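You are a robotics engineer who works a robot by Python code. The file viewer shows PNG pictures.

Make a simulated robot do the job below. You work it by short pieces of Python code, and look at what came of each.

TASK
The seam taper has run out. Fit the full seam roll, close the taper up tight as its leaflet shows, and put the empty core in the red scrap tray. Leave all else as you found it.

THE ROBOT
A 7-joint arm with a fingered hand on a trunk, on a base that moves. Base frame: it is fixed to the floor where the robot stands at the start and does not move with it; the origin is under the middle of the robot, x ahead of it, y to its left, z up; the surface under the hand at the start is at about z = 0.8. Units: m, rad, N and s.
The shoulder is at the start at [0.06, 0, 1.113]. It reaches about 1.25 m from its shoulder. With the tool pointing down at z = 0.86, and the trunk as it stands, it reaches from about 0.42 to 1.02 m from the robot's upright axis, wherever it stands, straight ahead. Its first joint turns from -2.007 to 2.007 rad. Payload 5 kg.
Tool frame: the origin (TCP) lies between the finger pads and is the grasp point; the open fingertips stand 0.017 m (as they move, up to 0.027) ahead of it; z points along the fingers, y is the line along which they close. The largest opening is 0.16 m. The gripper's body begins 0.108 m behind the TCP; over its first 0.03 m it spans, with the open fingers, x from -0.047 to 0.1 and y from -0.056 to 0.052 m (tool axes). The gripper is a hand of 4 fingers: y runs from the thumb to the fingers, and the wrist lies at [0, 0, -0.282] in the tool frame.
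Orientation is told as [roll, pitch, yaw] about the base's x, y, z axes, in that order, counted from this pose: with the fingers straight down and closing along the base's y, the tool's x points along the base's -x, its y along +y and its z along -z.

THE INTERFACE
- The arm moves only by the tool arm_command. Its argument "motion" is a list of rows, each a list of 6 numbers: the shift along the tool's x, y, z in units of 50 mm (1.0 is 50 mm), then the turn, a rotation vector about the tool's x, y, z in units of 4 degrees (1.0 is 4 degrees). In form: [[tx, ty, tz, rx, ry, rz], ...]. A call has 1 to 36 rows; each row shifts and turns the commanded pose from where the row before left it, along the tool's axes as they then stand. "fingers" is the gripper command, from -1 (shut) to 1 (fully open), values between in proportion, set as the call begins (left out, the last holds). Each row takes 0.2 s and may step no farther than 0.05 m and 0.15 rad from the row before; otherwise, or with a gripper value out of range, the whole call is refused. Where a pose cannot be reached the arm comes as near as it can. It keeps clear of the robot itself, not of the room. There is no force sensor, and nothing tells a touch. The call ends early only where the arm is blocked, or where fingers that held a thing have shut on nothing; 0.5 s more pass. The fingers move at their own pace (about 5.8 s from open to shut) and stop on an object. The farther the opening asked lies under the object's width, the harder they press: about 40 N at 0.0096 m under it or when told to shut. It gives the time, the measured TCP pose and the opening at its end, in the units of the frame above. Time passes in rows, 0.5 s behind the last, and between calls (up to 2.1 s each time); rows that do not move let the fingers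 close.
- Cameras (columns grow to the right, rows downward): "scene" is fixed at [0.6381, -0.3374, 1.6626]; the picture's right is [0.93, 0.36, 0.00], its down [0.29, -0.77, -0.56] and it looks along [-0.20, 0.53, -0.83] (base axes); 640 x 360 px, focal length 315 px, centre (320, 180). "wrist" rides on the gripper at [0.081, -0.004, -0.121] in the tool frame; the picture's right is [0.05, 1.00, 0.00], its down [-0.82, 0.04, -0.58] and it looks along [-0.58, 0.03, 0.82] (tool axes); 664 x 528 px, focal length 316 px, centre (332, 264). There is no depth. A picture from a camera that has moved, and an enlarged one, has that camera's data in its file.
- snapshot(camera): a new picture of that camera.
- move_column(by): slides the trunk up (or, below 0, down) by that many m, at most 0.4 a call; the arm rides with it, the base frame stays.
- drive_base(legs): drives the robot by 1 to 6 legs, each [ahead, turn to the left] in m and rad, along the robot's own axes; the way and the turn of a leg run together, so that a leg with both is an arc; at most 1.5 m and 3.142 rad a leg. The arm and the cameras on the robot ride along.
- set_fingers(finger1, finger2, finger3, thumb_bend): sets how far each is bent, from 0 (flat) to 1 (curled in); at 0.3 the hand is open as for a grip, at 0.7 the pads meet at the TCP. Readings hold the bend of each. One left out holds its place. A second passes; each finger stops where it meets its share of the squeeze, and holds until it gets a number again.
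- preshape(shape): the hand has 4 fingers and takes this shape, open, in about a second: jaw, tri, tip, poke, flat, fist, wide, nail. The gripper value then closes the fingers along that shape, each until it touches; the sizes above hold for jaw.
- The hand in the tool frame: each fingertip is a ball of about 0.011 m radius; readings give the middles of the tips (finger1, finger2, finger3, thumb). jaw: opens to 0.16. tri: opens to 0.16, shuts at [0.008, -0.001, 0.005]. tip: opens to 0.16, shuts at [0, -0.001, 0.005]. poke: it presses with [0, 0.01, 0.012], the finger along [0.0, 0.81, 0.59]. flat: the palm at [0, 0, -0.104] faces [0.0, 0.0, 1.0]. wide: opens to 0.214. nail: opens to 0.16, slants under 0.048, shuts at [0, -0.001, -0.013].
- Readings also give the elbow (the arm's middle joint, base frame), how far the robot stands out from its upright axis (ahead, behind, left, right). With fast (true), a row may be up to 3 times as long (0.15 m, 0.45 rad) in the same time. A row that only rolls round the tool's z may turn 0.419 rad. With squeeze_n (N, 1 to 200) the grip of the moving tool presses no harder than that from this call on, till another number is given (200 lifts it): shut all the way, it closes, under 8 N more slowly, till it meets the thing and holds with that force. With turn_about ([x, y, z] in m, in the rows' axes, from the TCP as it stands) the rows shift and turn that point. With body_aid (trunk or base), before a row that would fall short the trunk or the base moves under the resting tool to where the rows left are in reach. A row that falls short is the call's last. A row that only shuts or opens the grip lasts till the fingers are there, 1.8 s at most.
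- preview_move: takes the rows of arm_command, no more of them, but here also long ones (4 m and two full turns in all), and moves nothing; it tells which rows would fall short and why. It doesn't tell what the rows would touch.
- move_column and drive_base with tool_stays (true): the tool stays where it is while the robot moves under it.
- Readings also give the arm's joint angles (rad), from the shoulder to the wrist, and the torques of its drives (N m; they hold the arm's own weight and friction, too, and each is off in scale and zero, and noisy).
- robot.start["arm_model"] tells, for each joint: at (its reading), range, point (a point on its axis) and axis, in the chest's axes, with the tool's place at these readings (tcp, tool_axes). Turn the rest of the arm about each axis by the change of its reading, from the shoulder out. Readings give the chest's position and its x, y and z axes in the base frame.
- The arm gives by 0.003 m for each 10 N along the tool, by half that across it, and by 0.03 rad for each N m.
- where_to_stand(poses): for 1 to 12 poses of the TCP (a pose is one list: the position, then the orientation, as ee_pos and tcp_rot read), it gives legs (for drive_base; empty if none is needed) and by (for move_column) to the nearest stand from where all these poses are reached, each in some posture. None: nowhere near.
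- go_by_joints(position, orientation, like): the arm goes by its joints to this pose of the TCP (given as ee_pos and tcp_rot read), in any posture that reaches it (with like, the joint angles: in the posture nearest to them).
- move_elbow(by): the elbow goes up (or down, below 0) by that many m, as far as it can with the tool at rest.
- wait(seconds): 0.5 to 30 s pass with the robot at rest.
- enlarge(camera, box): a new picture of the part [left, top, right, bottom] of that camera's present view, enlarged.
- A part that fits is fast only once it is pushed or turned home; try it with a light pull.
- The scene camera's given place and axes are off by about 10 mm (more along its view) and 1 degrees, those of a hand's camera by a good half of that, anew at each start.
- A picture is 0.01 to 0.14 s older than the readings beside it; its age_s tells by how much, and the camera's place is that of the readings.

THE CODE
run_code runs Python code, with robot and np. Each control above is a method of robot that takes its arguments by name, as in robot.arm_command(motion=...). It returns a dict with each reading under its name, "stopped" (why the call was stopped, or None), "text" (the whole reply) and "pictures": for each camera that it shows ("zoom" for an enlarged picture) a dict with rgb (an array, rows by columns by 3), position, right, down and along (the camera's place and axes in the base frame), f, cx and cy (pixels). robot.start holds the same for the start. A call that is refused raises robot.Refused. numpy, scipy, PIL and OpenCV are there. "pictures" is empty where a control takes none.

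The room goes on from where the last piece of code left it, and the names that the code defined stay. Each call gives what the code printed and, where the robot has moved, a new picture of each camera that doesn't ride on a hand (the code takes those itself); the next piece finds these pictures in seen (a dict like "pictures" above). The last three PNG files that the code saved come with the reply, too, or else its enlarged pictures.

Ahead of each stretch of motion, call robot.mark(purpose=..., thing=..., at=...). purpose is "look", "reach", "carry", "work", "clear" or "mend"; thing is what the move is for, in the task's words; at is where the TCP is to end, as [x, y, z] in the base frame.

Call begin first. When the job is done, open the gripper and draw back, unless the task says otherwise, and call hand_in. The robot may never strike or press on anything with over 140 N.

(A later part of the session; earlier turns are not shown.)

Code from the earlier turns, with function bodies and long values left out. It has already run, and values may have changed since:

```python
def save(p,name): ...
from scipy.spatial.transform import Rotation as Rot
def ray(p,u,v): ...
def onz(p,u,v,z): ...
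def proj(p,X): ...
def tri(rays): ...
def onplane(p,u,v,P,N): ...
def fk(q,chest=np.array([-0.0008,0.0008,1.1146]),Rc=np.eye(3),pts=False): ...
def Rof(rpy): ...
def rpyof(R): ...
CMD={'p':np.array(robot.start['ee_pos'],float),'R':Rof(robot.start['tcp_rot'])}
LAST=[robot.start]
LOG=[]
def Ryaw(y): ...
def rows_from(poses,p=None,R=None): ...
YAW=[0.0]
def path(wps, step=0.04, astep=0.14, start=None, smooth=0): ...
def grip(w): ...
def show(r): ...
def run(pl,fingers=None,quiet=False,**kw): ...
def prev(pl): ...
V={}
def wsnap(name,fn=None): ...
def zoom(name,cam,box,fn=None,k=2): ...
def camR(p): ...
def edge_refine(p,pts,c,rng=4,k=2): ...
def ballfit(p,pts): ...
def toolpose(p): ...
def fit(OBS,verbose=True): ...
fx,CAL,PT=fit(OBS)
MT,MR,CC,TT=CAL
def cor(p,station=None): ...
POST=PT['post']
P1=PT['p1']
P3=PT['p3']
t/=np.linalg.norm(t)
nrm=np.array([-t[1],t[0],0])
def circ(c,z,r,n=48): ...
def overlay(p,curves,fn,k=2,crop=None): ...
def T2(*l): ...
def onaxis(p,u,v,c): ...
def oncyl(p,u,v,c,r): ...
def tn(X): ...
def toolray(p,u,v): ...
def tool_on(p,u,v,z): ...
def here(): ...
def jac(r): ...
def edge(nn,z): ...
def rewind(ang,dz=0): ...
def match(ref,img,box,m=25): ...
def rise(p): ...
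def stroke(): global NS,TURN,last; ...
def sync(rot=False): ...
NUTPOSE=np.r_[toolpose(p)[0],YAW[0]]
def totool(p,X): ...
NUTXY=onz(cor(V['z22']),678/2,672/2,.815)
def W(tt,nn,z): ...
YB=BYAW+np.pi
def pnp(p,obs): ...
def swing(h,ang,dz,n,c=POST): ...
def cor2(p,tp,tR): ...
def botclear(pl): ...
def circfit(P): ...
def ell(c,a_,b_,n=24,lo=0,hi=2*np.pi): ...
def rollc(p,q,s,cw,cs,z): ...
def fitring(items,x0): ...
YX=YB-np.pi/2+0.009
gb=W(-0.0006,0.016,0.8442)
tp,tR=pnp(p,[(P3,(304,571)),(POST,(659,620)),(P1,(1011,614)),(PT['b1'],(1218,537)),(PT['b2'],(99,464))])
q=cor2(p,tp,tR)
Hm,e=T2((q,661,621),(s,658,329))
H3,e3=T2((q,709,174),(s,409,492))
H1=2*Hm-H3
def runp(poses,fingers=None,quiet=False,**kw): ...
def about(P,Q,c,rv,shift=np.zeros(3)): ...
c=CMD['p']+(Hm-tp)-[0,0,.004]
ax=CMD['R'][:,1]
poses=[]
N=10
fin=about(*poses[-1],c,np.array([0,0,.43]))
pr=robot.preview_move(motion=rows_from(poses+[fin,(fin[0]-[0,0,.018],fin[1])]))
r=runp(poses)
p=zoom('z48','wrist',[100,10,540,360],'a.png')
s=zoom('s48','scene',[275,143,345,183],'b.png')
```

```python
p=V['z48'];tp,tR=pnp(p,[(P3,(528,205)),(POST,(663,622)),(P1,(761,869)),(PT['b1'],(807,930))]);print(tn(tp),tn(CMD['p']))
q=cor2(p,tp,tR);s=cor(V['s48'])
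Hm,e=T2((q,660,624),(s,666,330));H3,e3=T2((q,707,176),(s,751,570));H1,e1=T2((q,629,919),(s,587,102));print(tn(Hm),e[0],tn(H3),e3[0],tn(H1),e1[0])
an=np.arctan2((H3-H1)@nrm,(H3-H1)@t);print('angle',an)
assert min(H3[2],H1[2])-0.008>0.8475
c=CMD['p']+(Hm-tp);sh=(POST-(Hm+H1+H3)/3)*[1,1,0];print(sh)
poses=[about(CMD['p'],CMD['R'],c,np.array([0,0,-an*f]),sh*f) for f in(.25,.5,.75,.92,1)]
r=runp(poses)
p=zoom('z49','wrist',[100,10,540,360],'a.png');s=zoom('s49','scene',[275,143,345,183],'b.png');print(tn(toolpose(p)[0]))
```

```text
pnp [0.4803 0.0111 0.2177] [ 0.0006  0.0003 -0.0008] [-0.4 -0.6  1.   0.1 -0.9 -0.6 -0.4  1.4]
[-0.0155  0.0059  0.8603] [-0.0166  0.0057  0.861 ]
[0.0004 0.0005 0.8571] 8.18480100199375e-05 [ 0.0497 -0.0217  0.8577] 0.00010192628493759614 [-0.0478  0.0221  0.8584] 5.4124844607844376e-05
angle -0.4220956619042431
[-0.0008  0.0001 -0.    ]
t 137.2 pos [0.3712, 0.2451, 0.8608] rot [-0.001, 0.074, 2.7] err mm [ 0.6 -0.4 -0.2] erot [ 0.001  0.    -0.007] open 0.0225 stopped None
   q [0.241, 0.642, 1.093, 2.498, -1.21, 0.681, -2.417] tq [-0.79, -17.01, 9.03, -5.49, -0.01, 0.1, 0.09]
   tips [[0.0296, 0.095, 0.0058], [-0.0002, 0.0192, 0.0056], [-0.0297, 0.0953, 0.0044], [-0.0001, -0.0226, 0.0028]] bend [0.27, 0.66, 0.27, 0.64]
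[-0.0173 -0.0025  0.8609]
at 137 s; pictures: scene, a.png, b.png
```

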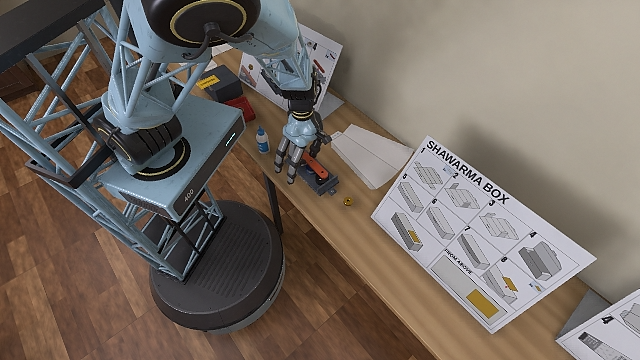

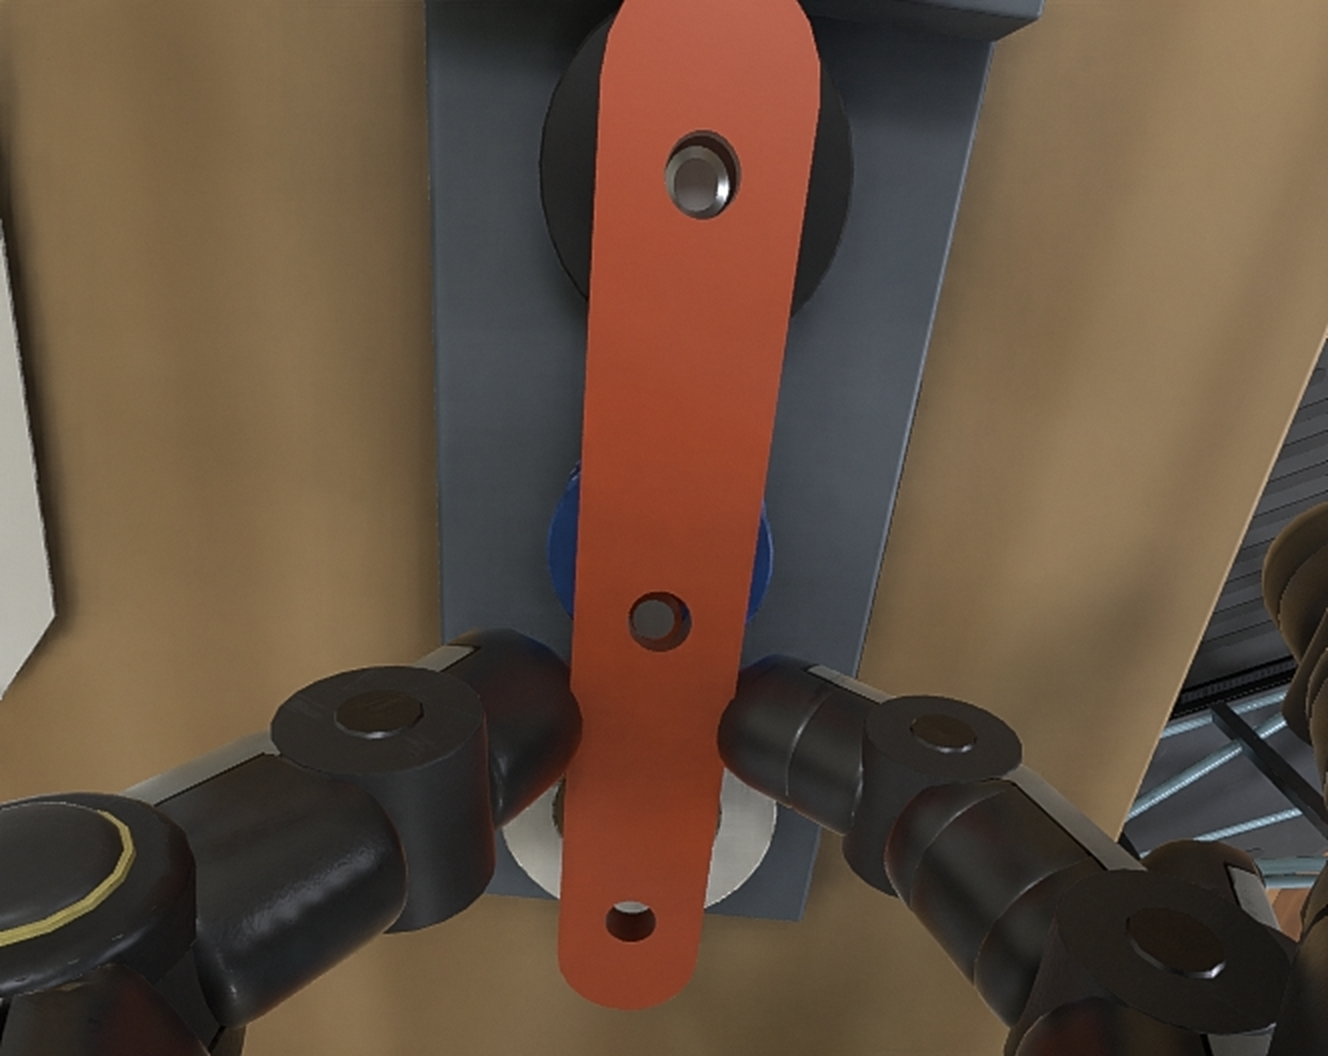

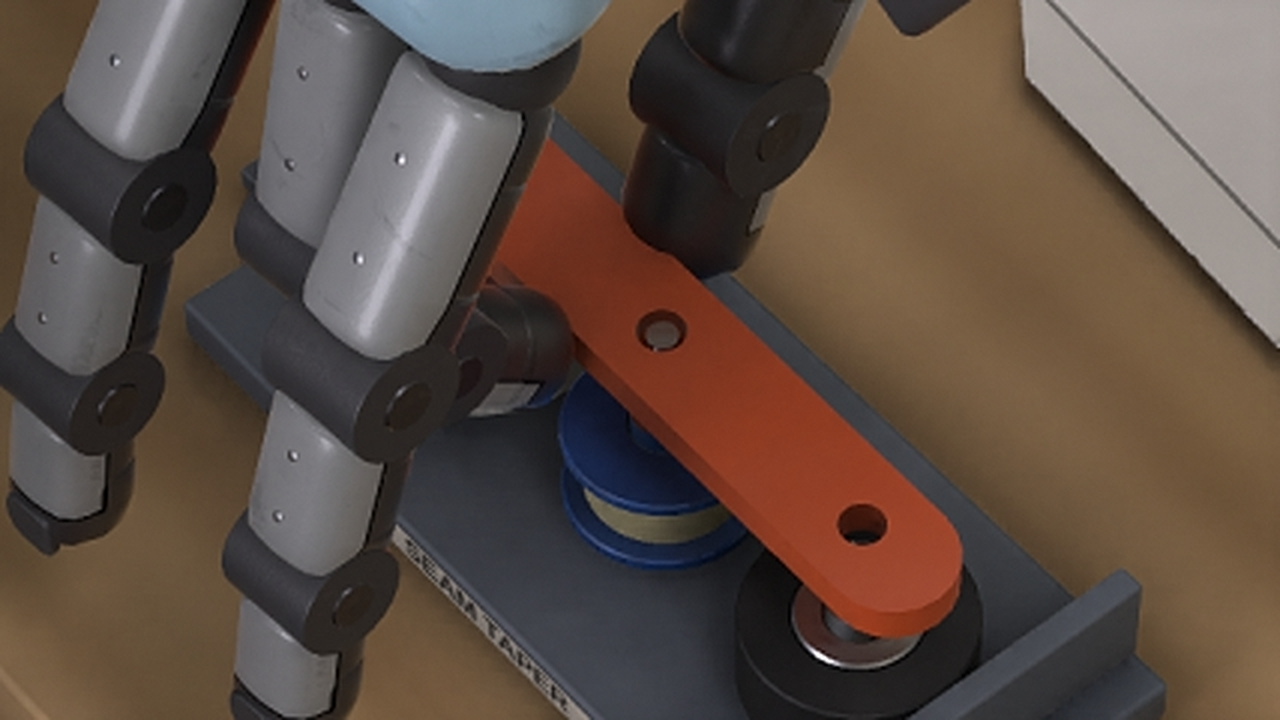

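```python
p=V['z49'];tp,tR=pnp(p,[(P3,(695,181)),(POST,(653,619)),(PT['c1'],(804,921))]);print(tn(tp),tn(CMD['p']))
q=cor2(p,tp,tR);s=cor(V['s49'])
Hm,e=T2((q,659,622),(s,661,330));H3,e3=T2((q,703,174),(s,862,524));H1=onz(q,631/2,921/2,2*Hm[2]-H3[2]+.001);print(tn(Hm),e[0],tn(H3),e3[0],tn(H1))
an=np.arctan2((H3-H1)@nrm,(H3-H1)@t);print('angle',an)
c=CMD['p']+(Hm-tp);sh=((POST-(Hm+H1+H3)/3)@nrm)*nrm+((POST-Hm)@t)*t;print(sh)
assert abs(an)<.03 and np.linalg.norm(sh)<.002
P,Q=about(CMD['p'],CMD['R'],c,np.array([0,0,-an]),sh)
r=runp([(P-[0,0,z],Q) for z in(.001,.003,.006,.009)])
p=zoom('z50','wrist',[100,10,540,360],'a.png');s=zoom('s50','scene',[275,143,345,183],'b.png');print(tn(toolpose(p)[0]))
```

```text
pnp [ 0.5335 -0.1619 -0.2281] [ 0.0002 -0.0004 -0.0003] [-0.2 -0.2  0.6 -0.3 -0.7 -0.3]
[-0.0168 -0.0024  0.8606] [-0.0181 -0.0016  0.861 ]
[ 0.0006 -0.0008  0.8584] 5.595721342618201e-05 [ 0.0542 -0.0007  0.8572] 0.00015858268214592123 [-0.0516 -0.001   0.8606]
angle 0.003238092143950339
[-0.0002  0.001   0.    ]
t 138.3 pos [0.3712, 0.2454, 0.8514] rot [0.0, 0.073, 2.699] err mm [ 0.7 -1.2 -0.6] erot [ 0.001  0.002 -0.005] open 0.0229 stopped None
   q [0.211, 0.66, 1.063, 2.496, -1.244, 0.674, -2.384] tq [-0.7, -17.77, 10.13, -5.18, -0.11, -0.52, 0.13]
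   tips [[0.0296, 0.095, 0.0058], [-0.0002, 0.0192, 0.0056], [-0.0297, 0.0953, 0.0044], [-0.0001, -0.0226, 0.0028]] bend [0.27, 0.66, 0.27, 0.64]
[-0.0174 -0.0016  0.8513]
at 138 s; pictures: scene, a.png, b.png
```

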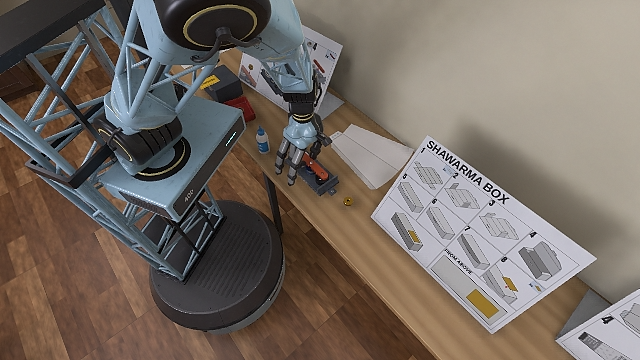

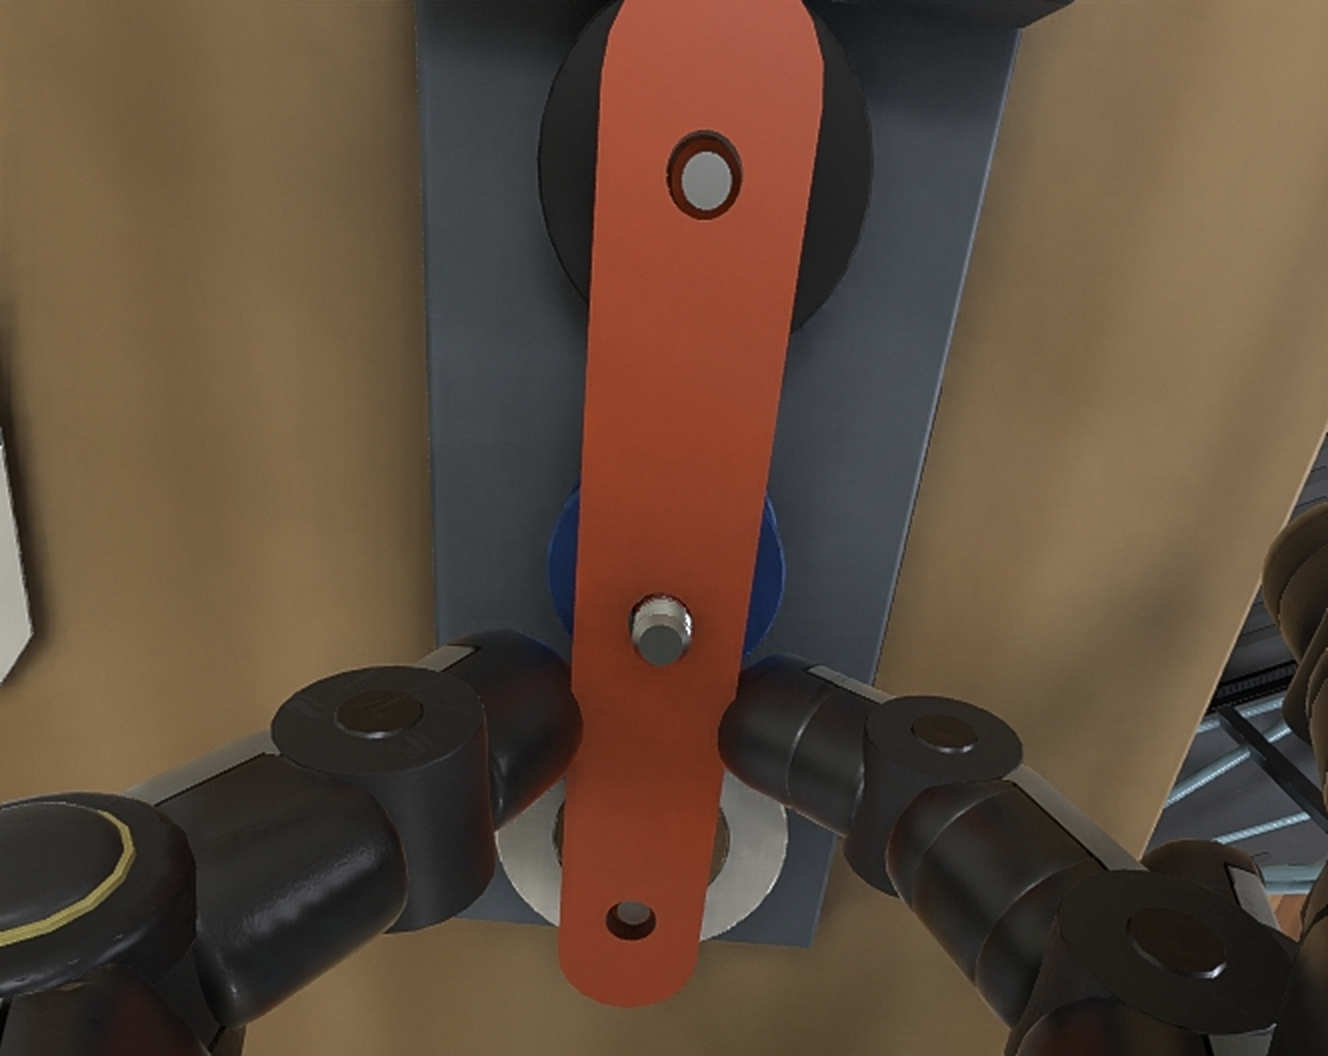

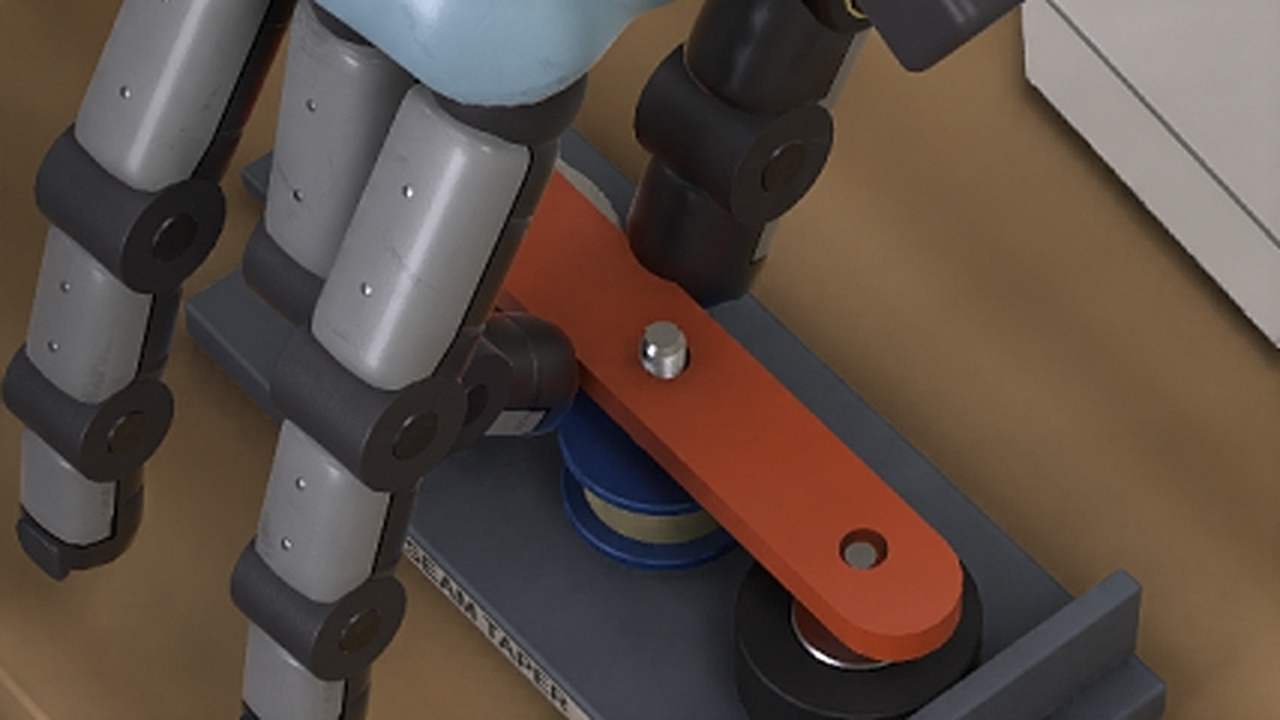

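```python
P,Q=CMD['p'],CMD['R']
r=runp([(P-[0,0,z],Q) for z in(.003,.006,.008)])
robot.mark(purpose='clear',thing='orange bar',at=(CMD['p']+[0,0,.04]).tolist())
r=runp([(CMD['p'],CMD['R'])],fingers=grip(0.038))
p=zoom('z51','wrist',[100,10,540,360],'a.png');s=zoom('s51','scene',[275,143,345,183],'b.png');print(tn(toolpose(p)[0]))
print(NUTPOSE,NUTXY)
vs=[(657,496),(764,513),(840,571),(871,655),(853,738),(789,801),(697,825),(603,811),(526,759),(487,676),(497,594),(560,528)]
q=cor(V['z22']);ang=[np.arctan2(*(onz(q,u/2,v/2,.815)-NUTXY)[1::-1]) for u,v in vs];ph=np.angle(np.mean(np.exp(12j*np.array(ang))))/12
print([round(ph+np.pi/12+k*np.pi/6,3) for k in range(2,7)])
```

```text
t 139.1 pos [0.3723, 0.2456, 0.8441] rot [0.0, 0.073, 2.699] err mm [ 1.8 -1.   0.1] erot [ 0.001  0.002 -0.005] open 0.0229 stopped None
   q [0.194, 0.672, 1.04, 2.496, -1.272, 0.667, -2.36] tq [-0.7, -17.97, 9.31, -4.68, -0.16, -0.17, 0.16]
   tips [[0.0296, 0.095, 0.0058], [-0.0002, 0.0192, 0.0056], [-0.0297, 0.0953, 0.0044], [-0.0001, -0.0226, 0.0028]] bend [0.27, 0.66, 0.27, 0.64]
t 140.6 pos [0.3725, 0.2458, 0.8441] rot [0.0, 0.073, 2.699] err mm [ 2.  -0.8  0.1] erot [ 0.001  0.002 -0.005] open 0.039 stopped None
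   q [0.194, 0.672, 1.038, 2.496, -1.274, 0.667, -2.36] tq [-0.3, -17.83, 9.59, -4.8, 0.08, -0.17, 0.14]
   tips [[0.0305, 0.1234, -0.0136], [0.0001, 0.0293, 0.0059], [-0.0307, 0.1232, -0.0126], [-0.0001, -0.0324, 0.0039]] bend [0.02, 0.61, 0.04, 0.6]
[-0.0169 -0.0013  0.8437]
[0.5358 0.1663 0.8183 2.3   ] [0.536  0.1669 0.815 ]
[np.float64(1.137), np.float64(1.661), np.float64(2.184), np.float64(2.708), np.float64(3.232)]
at 141 s; pictures: scene, a.png, b.png
```

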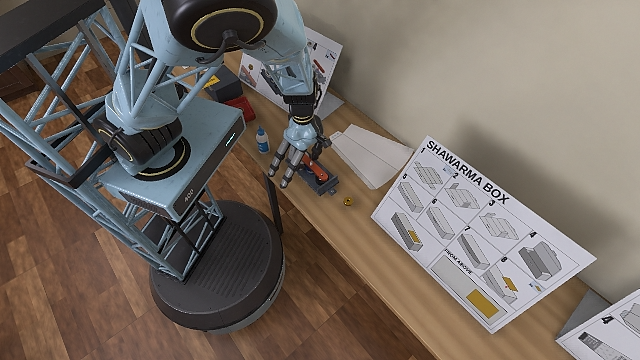

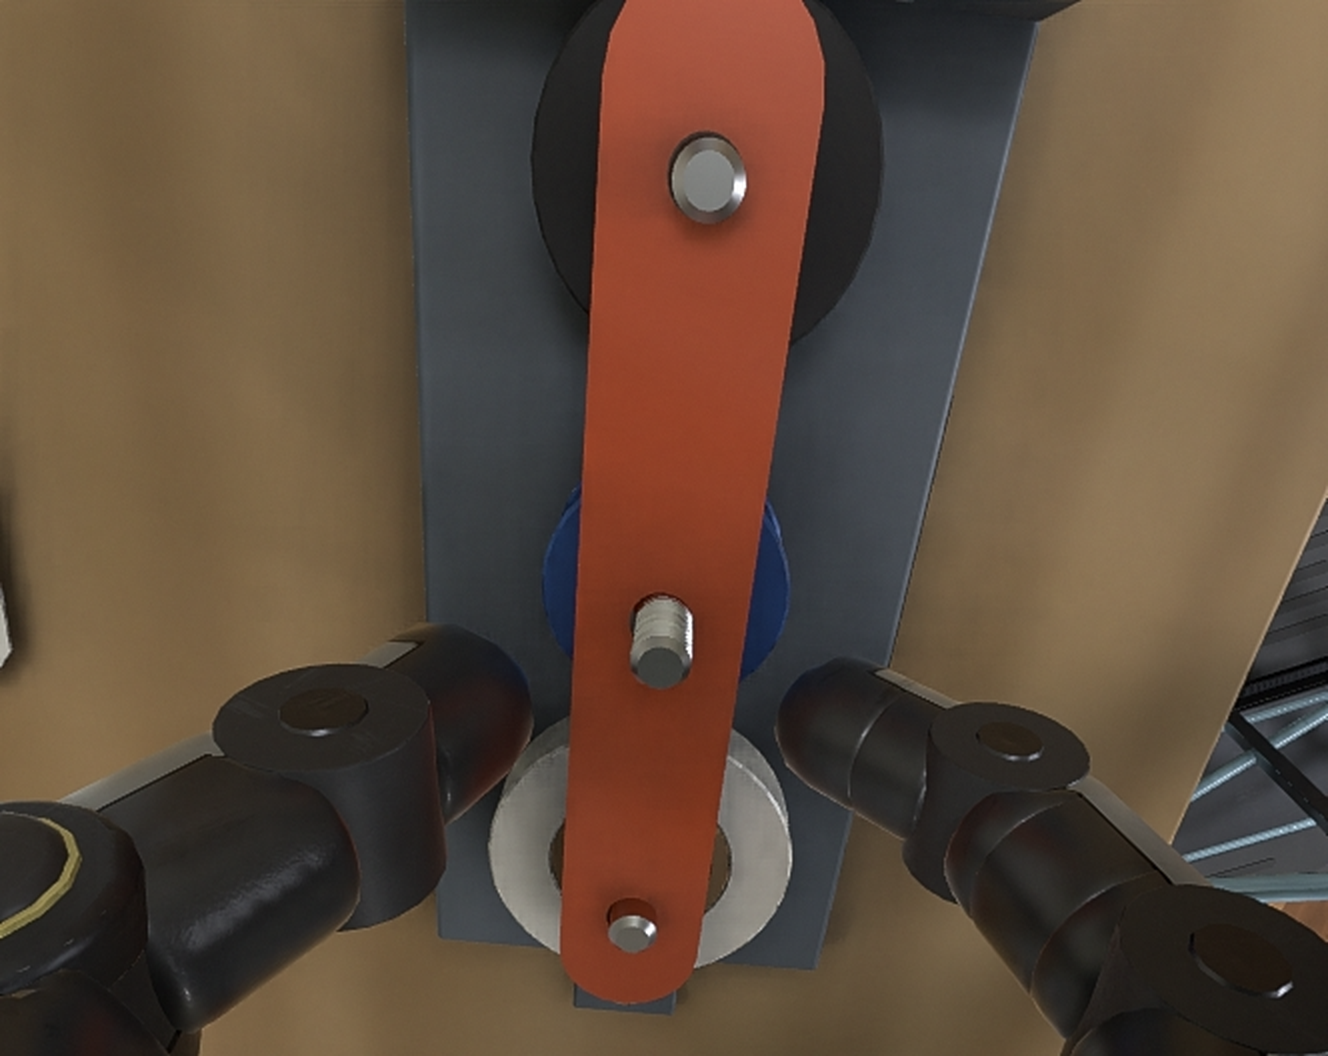

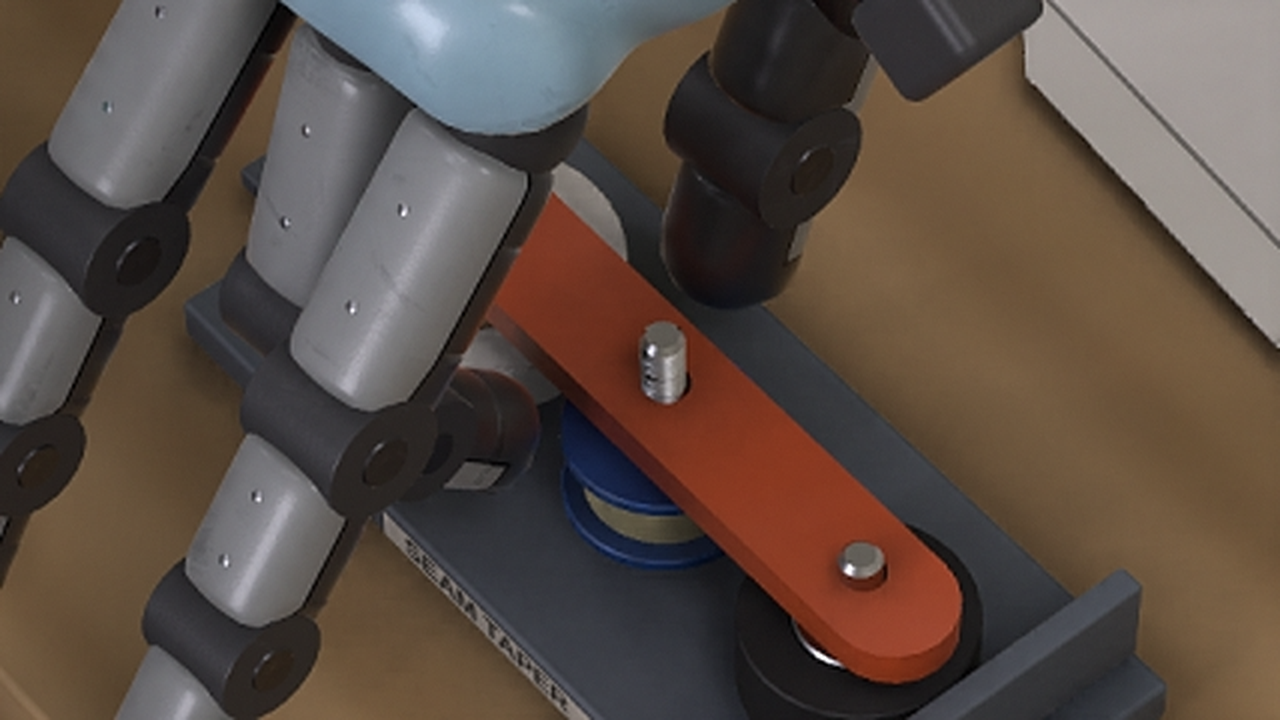

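```python
p=V['z51'];tp,tR=pnp(p,[(P3,(709,180)),(POST,(659,668)),(P1,(631,937))]);print(tn(tp));CMD['p']=tp
YN=2.30
robot.mark(purpose='reach',thing='thumb nut',at=[NUTXY[0],NUTXY[1],0.818])
pl=path([here()+[0,0,0.04,0],np.r_[NUTXY[:2],.888,YN],np.r_[NUTXY[:2],.838,YN]],step=.025,smooth=2)
Q0=Ryaw(YAW[0]).T@CMD['R'];rv=Rot.from_matrix(Q0).as_rotvec()
poses=[(w[:3],Ryaw(w[3])@Rot.from_rotvec(rv*max(0,1-(i+1)/6)).as_matrix()) for i,w in enumerate(pl)]
print([np.round(tn(w[:3]),3) for w in pl])
pr=robot.preview_move(motion=rows_from(poses));print(pr['text']);assert 'every row is in reach' in pr['text']
r=runp(poses,fingers=grip(0.041))
p=zoom('z52','wrist',[205,140,425,315],'a.png');tp,tR=toolpose(p);print(tp,rpyof(tR))
```

```text
pnp [0.2443 0.2987 0.3785] [ 0.0001 -0.0001  0.0018] [-1.4 -0.8  0.8  0.8  0.6  0.3]
[-0.0168 -0.0009  0.844 ]
[array([-0.015, -0.001,  0.868]), array([0.005, 0.   , 0.879]), array([0.029, 0.001, 0.883]), array([0.053, 0.002, 0.886]), array([0.077, 0.004, 0.886]), array([0.102, 0.005, 0.886]), array([0.126, 0.006, 0.884]), array([0.15 , 0.007, 0.879]), array([0.165, 0.008, 0.862]), array([0.165, 0.008, 0.838])]
every row is in reach
fingertips at the last pose, as now bent (base frame): [[0.464, 0.063, 0.851], [0.514, 0.148, 0.831], [0.424, 0.107, 0.85], [0.559, 0.188, 0.833]]
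t 143.1 pos [0.5349, 0.1674, 0.8375] rot [0.002, -0.004, 2.303] err mm [-1.1  0.5 -0.5] erot [0.002 0.004 0.003] open 0.0425 stopped None
   q [0.463, 0.791, 0.981, 2.22, -1.068, 0.738, -2.594] tq [-0.61, -22.43, 12.8, -5.29, 0.09, -0.47, 0.16]
   tips [[0.0305, 0.1217, -0.0118], [0.0004, 0.0313, 0.0065], [-0.0301, 0.1239, -0.0143], [-0.0003, -0.033, 0.004]] bend [0.03, 0.6, 0.02, 0.59]
[0.5339 0.1676 0.8377] [ 0.0023 -0.0043  2.3032]
at 143 s; pictures: scene, a.png
```

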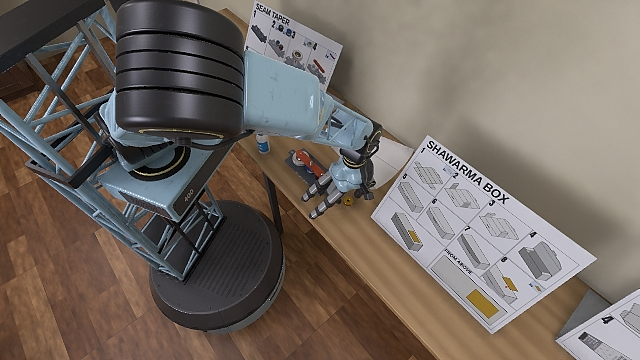

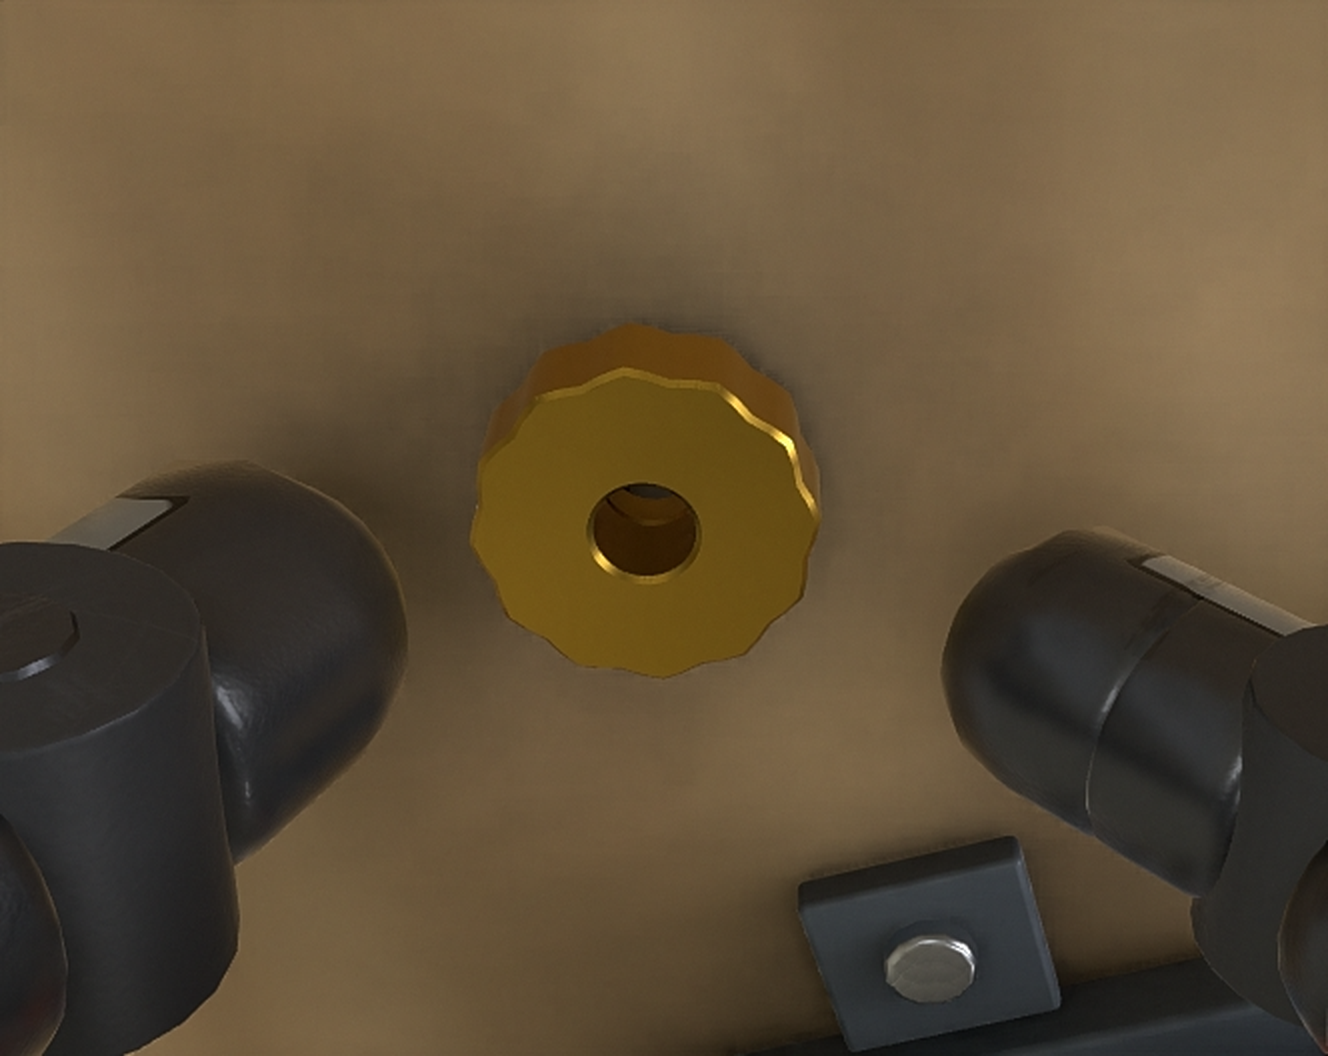

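```python
v17=[(632,512),(745,516),(836,568),(880,650),(869,733),(815,802),(727,838),(626,834),(541,791),(495,716),(488,634),(539,557)]
v52=[(624,368),(719,383),(792,438),(821,517),(805,594),(747,654),(663,678),(576,665),(507,616),(471,539),(479,462),(534,398)]
print(circfit(np.array([tool_on(V['z17'],u,v,.0015) for u,v in v17])))
for z in(.021,.0225,.024):print(z,circfit(np.array([tool_on(p,u,v,z) for u,v in v52])))
ct=circfit(np.array([tool_on(p,u,v,tp[2]-.8152) for u,v in v52]))[0]
CMD['p']=tp
tg=tp+tR@[ct[0],ct[1]+.0005,tp[2]-.8152];tg[2]=0.8172
r=run([np.r_[tg+[0,0,z],YN] for z in(.012,.006,.002,0)],fingers=grip(0.036))
p=zoom('z53','wrist',[205,140,425,315],'a.png');tp,tR=toolpose(p);print(tp,rpyof(tR))
```

```text
(array([-0.0002, -0.    ]), np.float64(0.014735758092297251), np.float64(0.00011906340030144952))
0.021 (array([ 0.0019, -0.004 ]), np.float64(0.014435426911998828), np.float64(6.693350801672486e-05))
0.0225 (array([ 0.001 , -0.0041]), np.float64(0.014592150736723377), np.float64(6.766019767007333e-05))
0.024 (array([ 0.0002, -0.0041]), np.float64(0.014748874561447904), np.float64(6.838688732341759e-05))
t 144.3 pos [0.5398, 0.1692, 0.8188] rot [-0.002, -0.002, 2.303] err mm [ 2.7 -0.   1.6] erot [ 0.003 -0.     0.003] open 0.0358 stopped None
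   q [0.428, 0.819, 0.935, 2.211, -1.114, 0.712, -2.559] tq [-0.91, -22.3, 11.3, -3.86, 0.12, -0.37, 0.17]
   tips [[0.0299, 0.1204, -0.0111], [0.0001, 0.028, 0.0057], [-0.029, 0.125, -0.0151], [0.0003, -0.03, 0.0046]] bend [0.04, 0.61, 0.01, 0.61]
[0.5396 0.1688 0.8189] [-0.0022 -0.0023  2.3027]
at 144 s; pictures: scene, a.png
```

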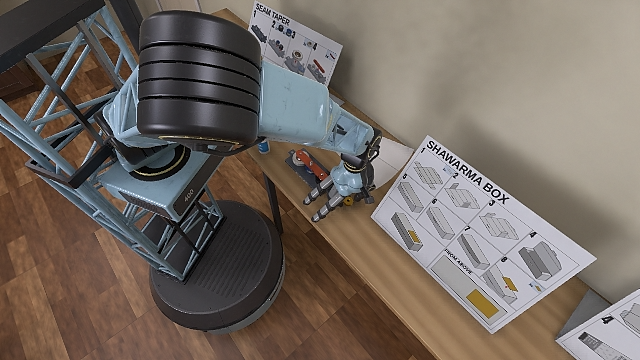

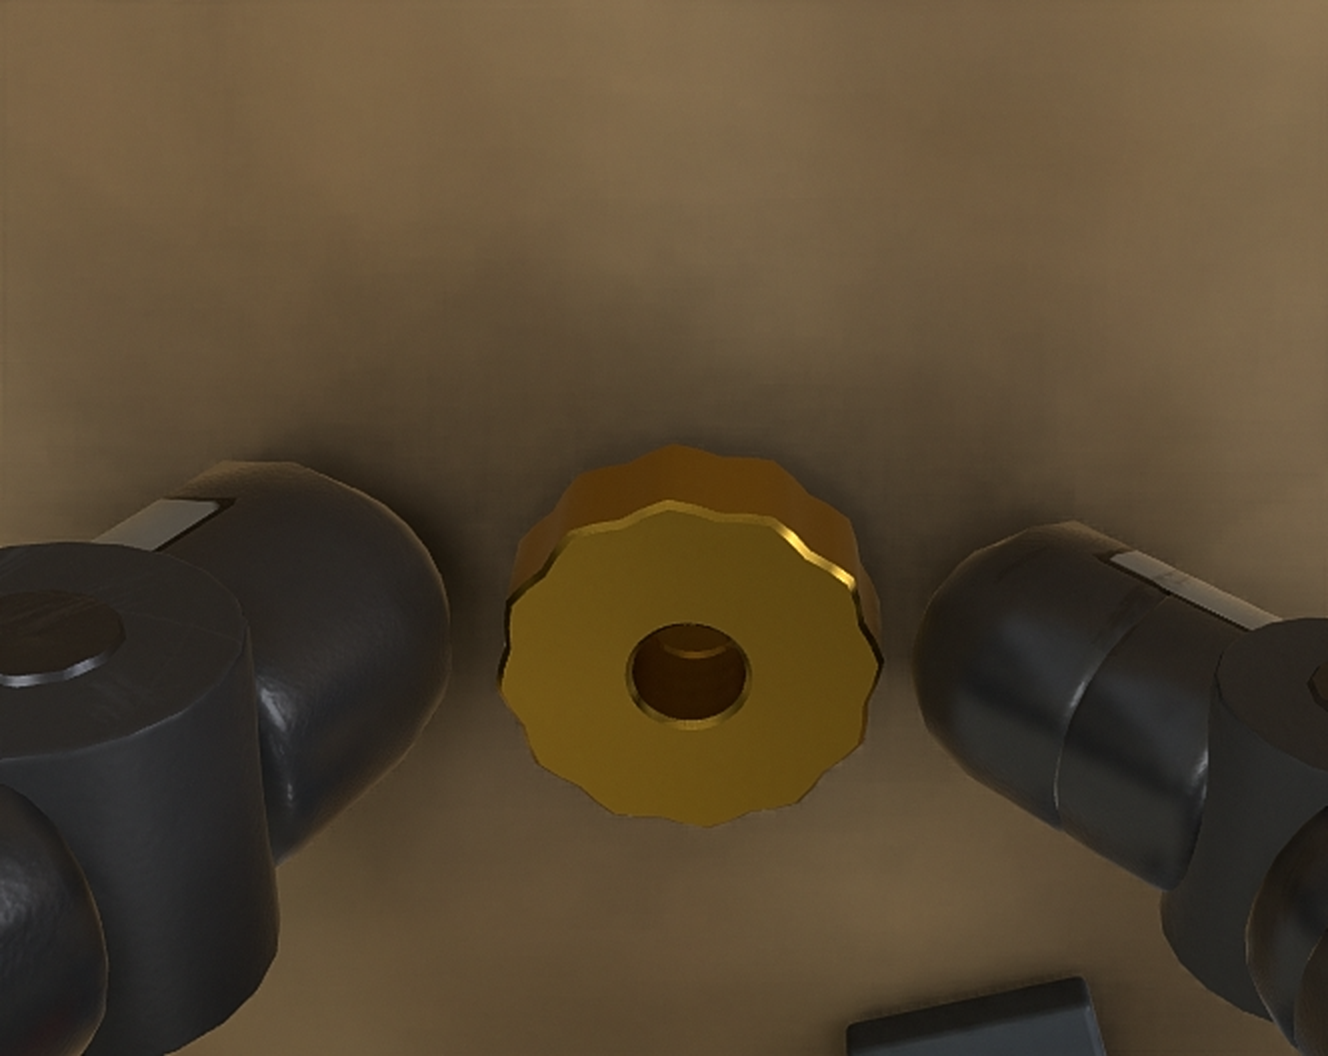

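```python
v53=[(668,500),(776,516),(852,575),(884,659),(865,741),(800,803),(709,828),(615,814),(538,763),(499,680),(508,598),(571,532)]
def nutfit(p,vs):
    z=0.004
    for _ in range(4):
        c,rr,_e=circfit(np.array([tool_on(p,u,v,z) for u,v in vs]));z=MT[2]+(z-MT[2])*0.014735/rr
    return np.r_[c,z]
nt=nutfit(p,v53);print(nt)
h=here();h[:3]+=CMD['R']@[nt[0],nt[1]+.0003,0.0008]
r=run([h],quiet=True)
r=run([here()],fingers=-1,squeeze_n=6)
p=zoom('z54','wrist',[205,140,425,315],'a.png');print(toolpose(p)[0])
assert 0.022<r['opening']<0.031
robot.mark(purpose='carry',thing='thumb nut onto the middle post',at=[POST[0],POST[1],0.866])
r=run(path([here()+[0,0,0.018,0]],step=.006))
p=zoom('z55','wrist',[205,140,425,315],'b.png');print(toolpose(p)[0],match(V['z54']['rgb'],p['rgb'],(280,228,400,390),15))
```

```text
[-0.001   0.0004  0.0044]
t 146.5 pos [0.5369, 0.1702, 0.8187] rot [-0.006, -0.002, 2.303] err mm [1.  0.7 2.3] erot [ 0.005 -0.003  0.003] open 0.0263 stopped None
   q [0.428, 0.815, 0.934, 2.218, -1.121, 0.703, -2.552] tq [-0.57, -21.2, 9.95, -2.91, 0.45, 0.74, 0.09]
   tips [[0.0306, 0.1151, -0.0071], [0.0002, 0.0196, 0.0055], [-0.0301, 0.1151, -0.0076], [0.0002, -0.0274, 0.0032]] bend [0.1, 0.65, 0.1, 0.63]
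[0.5367 0.1699 0.8186]
t 147.5 pos [0.5397, 0.1686, 0.8356] rot [0.001, -0.002, 2.303] err mm [ 3.8 -0.9  1.2] erot [0.001 0.002 0.003] open 0.0259 stopped None
   q [0.45, 0.794, 0.967, 2.215, -1.073, 0.731, -2.588] tq [-0.45, -22.66, 13.09, -5.48, 0.17, -0.23, 0.11]
   tips [[0.0297, 0.0971, 0.0034], [0.0002, 0.0196, 0.0055], [-0.0292, 0.096, 0.0044], [0.0004, -0.026, 0.0038]] bend [0.25, 0.65, 0.26, 0.63]
[0.5384 0.1679 0.8347] (array([1.7937, 0.0892]), np.float32(0.9109718))
at 148 s; pictures: scene, a.png, b.png
```

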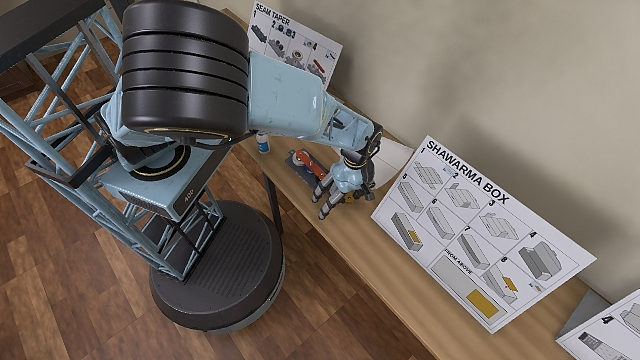

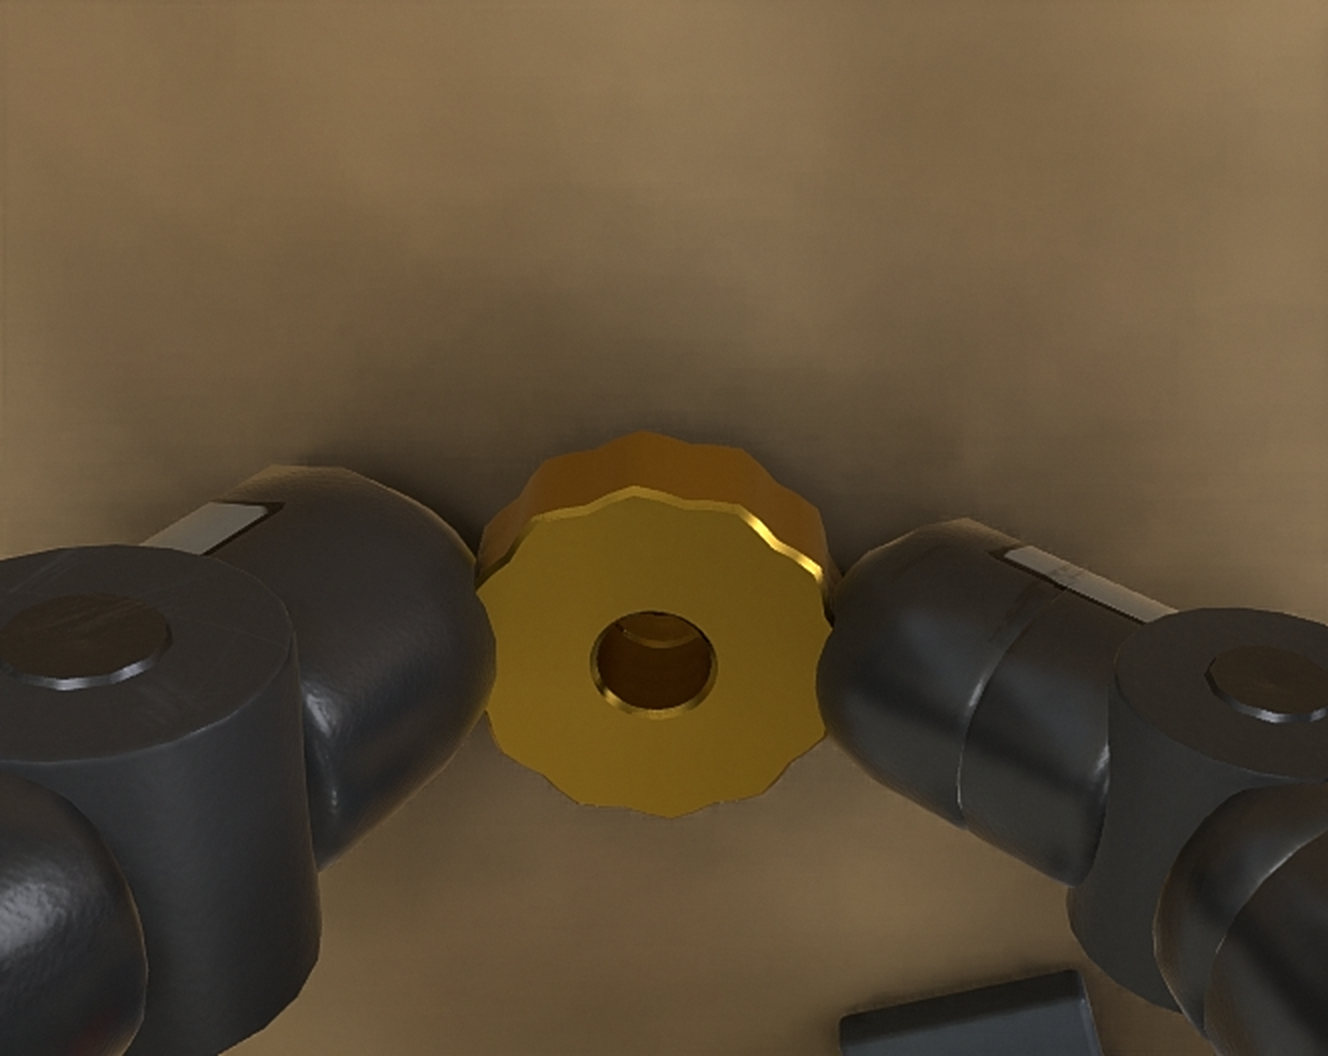

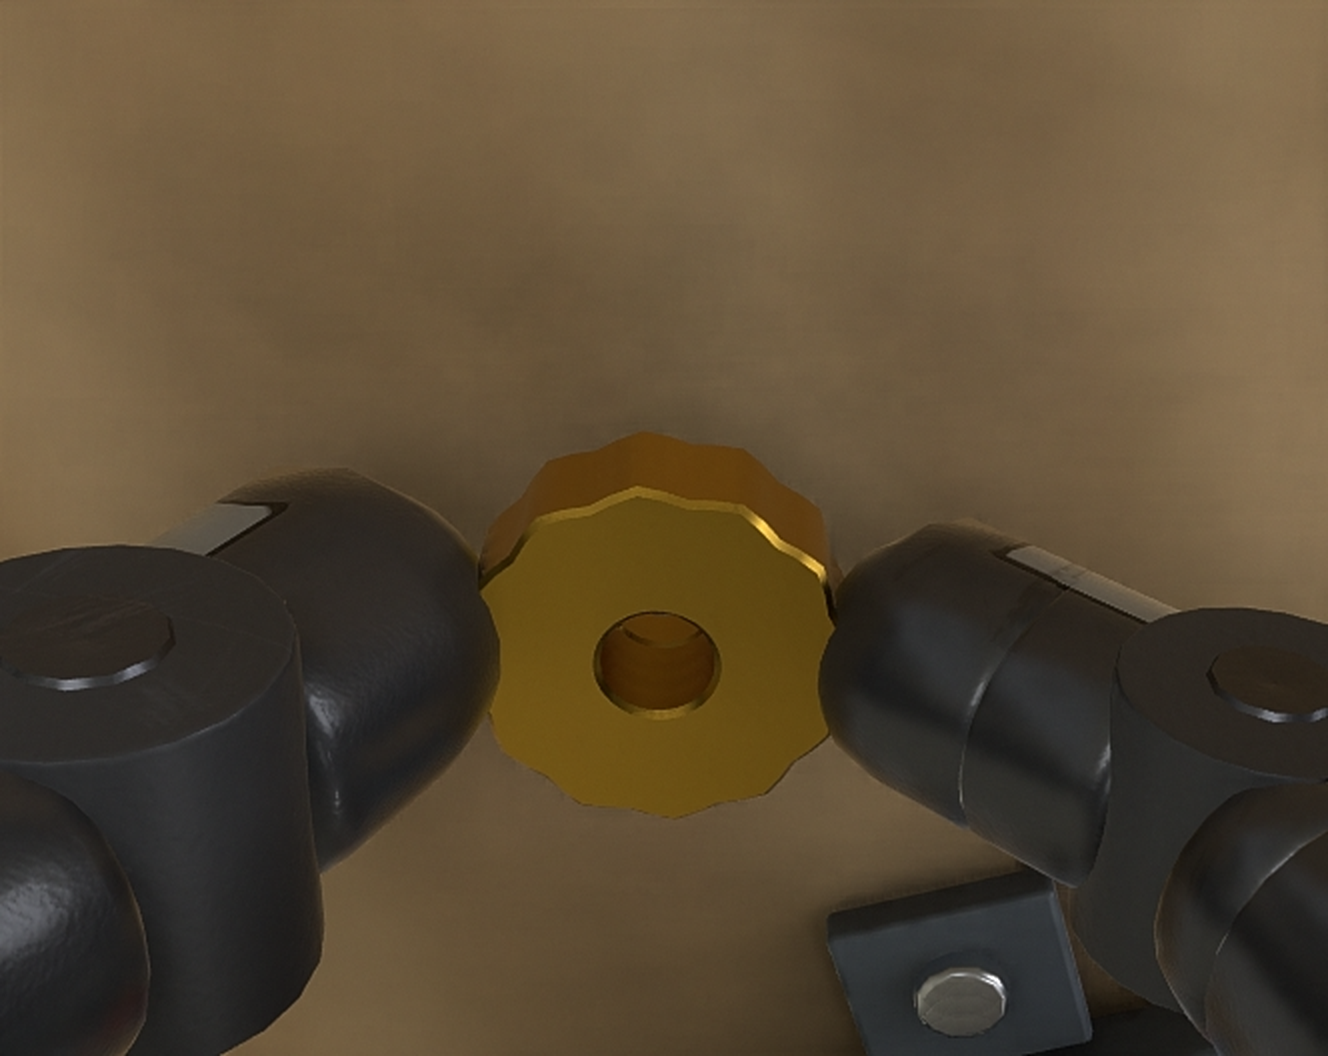

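```python
NT=tool_on(V['z55'],657,665,0.0044);print(NT)
tp,tR=toolpose(V['z55']);CMD['p']=tp
tg=np.r_[POST[:2],0.8795]-Ryaw(YB)@(NT*[1,1,0])
pl=path([np.r_[tp[:2],.895,YN],np.r_[tg[:2],.899,YB],np.r_[tg,YB]],step=.022,smooth=2)
print([np.round(tn(w[:3]),3) for w in pl])
pr=robot.preview_move(motion=rows_from([(w[:3],Ryaw(w[3])) for w in pl]));assert 'every row is in reach' in pr['text'],pr['text']
r=run(pl)
p=zoom('z56','wrist',[150,50,480,312],'a.png');s=zoom('s56','scene',[285,143,339,173],'b.png');print(tn(toolpose(p)[0]))
```

```text
[-0.0005 -0.0021  0.0044]
[array([0.166, 0.01 , 0.855]), array([0.163, 0.009, 0.874]), array([0.148, 0.008, 0.887]), array([0.129, 0.007, 0.893]), array([0.109, 0.006, 0.896]), array([0.089, 0.004, 0.897]), array([0.069, 0.003, 0.897]), array([0.049, 0.001, 0.897]), array([ 0.029, -0.   ,  0.897]), array([ 0.009, -0.002,  0.894]), array([ 0.   , -0.002,  0.88 ])]
t 150.2 pos [0.3859, 0.2376, 0.8787] rot [-0.001, 0.0, 2.641] err mm [-0.9  1.4 -0.8] erot [ 0.001 -0.    -0.006] open 0.0259 stopped None
   q [0.365, 0.651, 1.164, 2.454, -1.049, 0.695, -2.574] tq [-0.27, -16.98, 11.02, -5.57, 0.16, -0.3, 0.09]
   tips [[0.0304, 0.096, 0.0046], [0.0002, 0.0196, 0.0055], [-0.0297, 0.0949, 0.005], [0.0004, -0.026, 0.0038]] bend [0.26, 0.65, 0.26, 0.63]
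[-0.0019 -0.0014  0.8792]
at 150 s; pictures: scene, a.png, b.png
```

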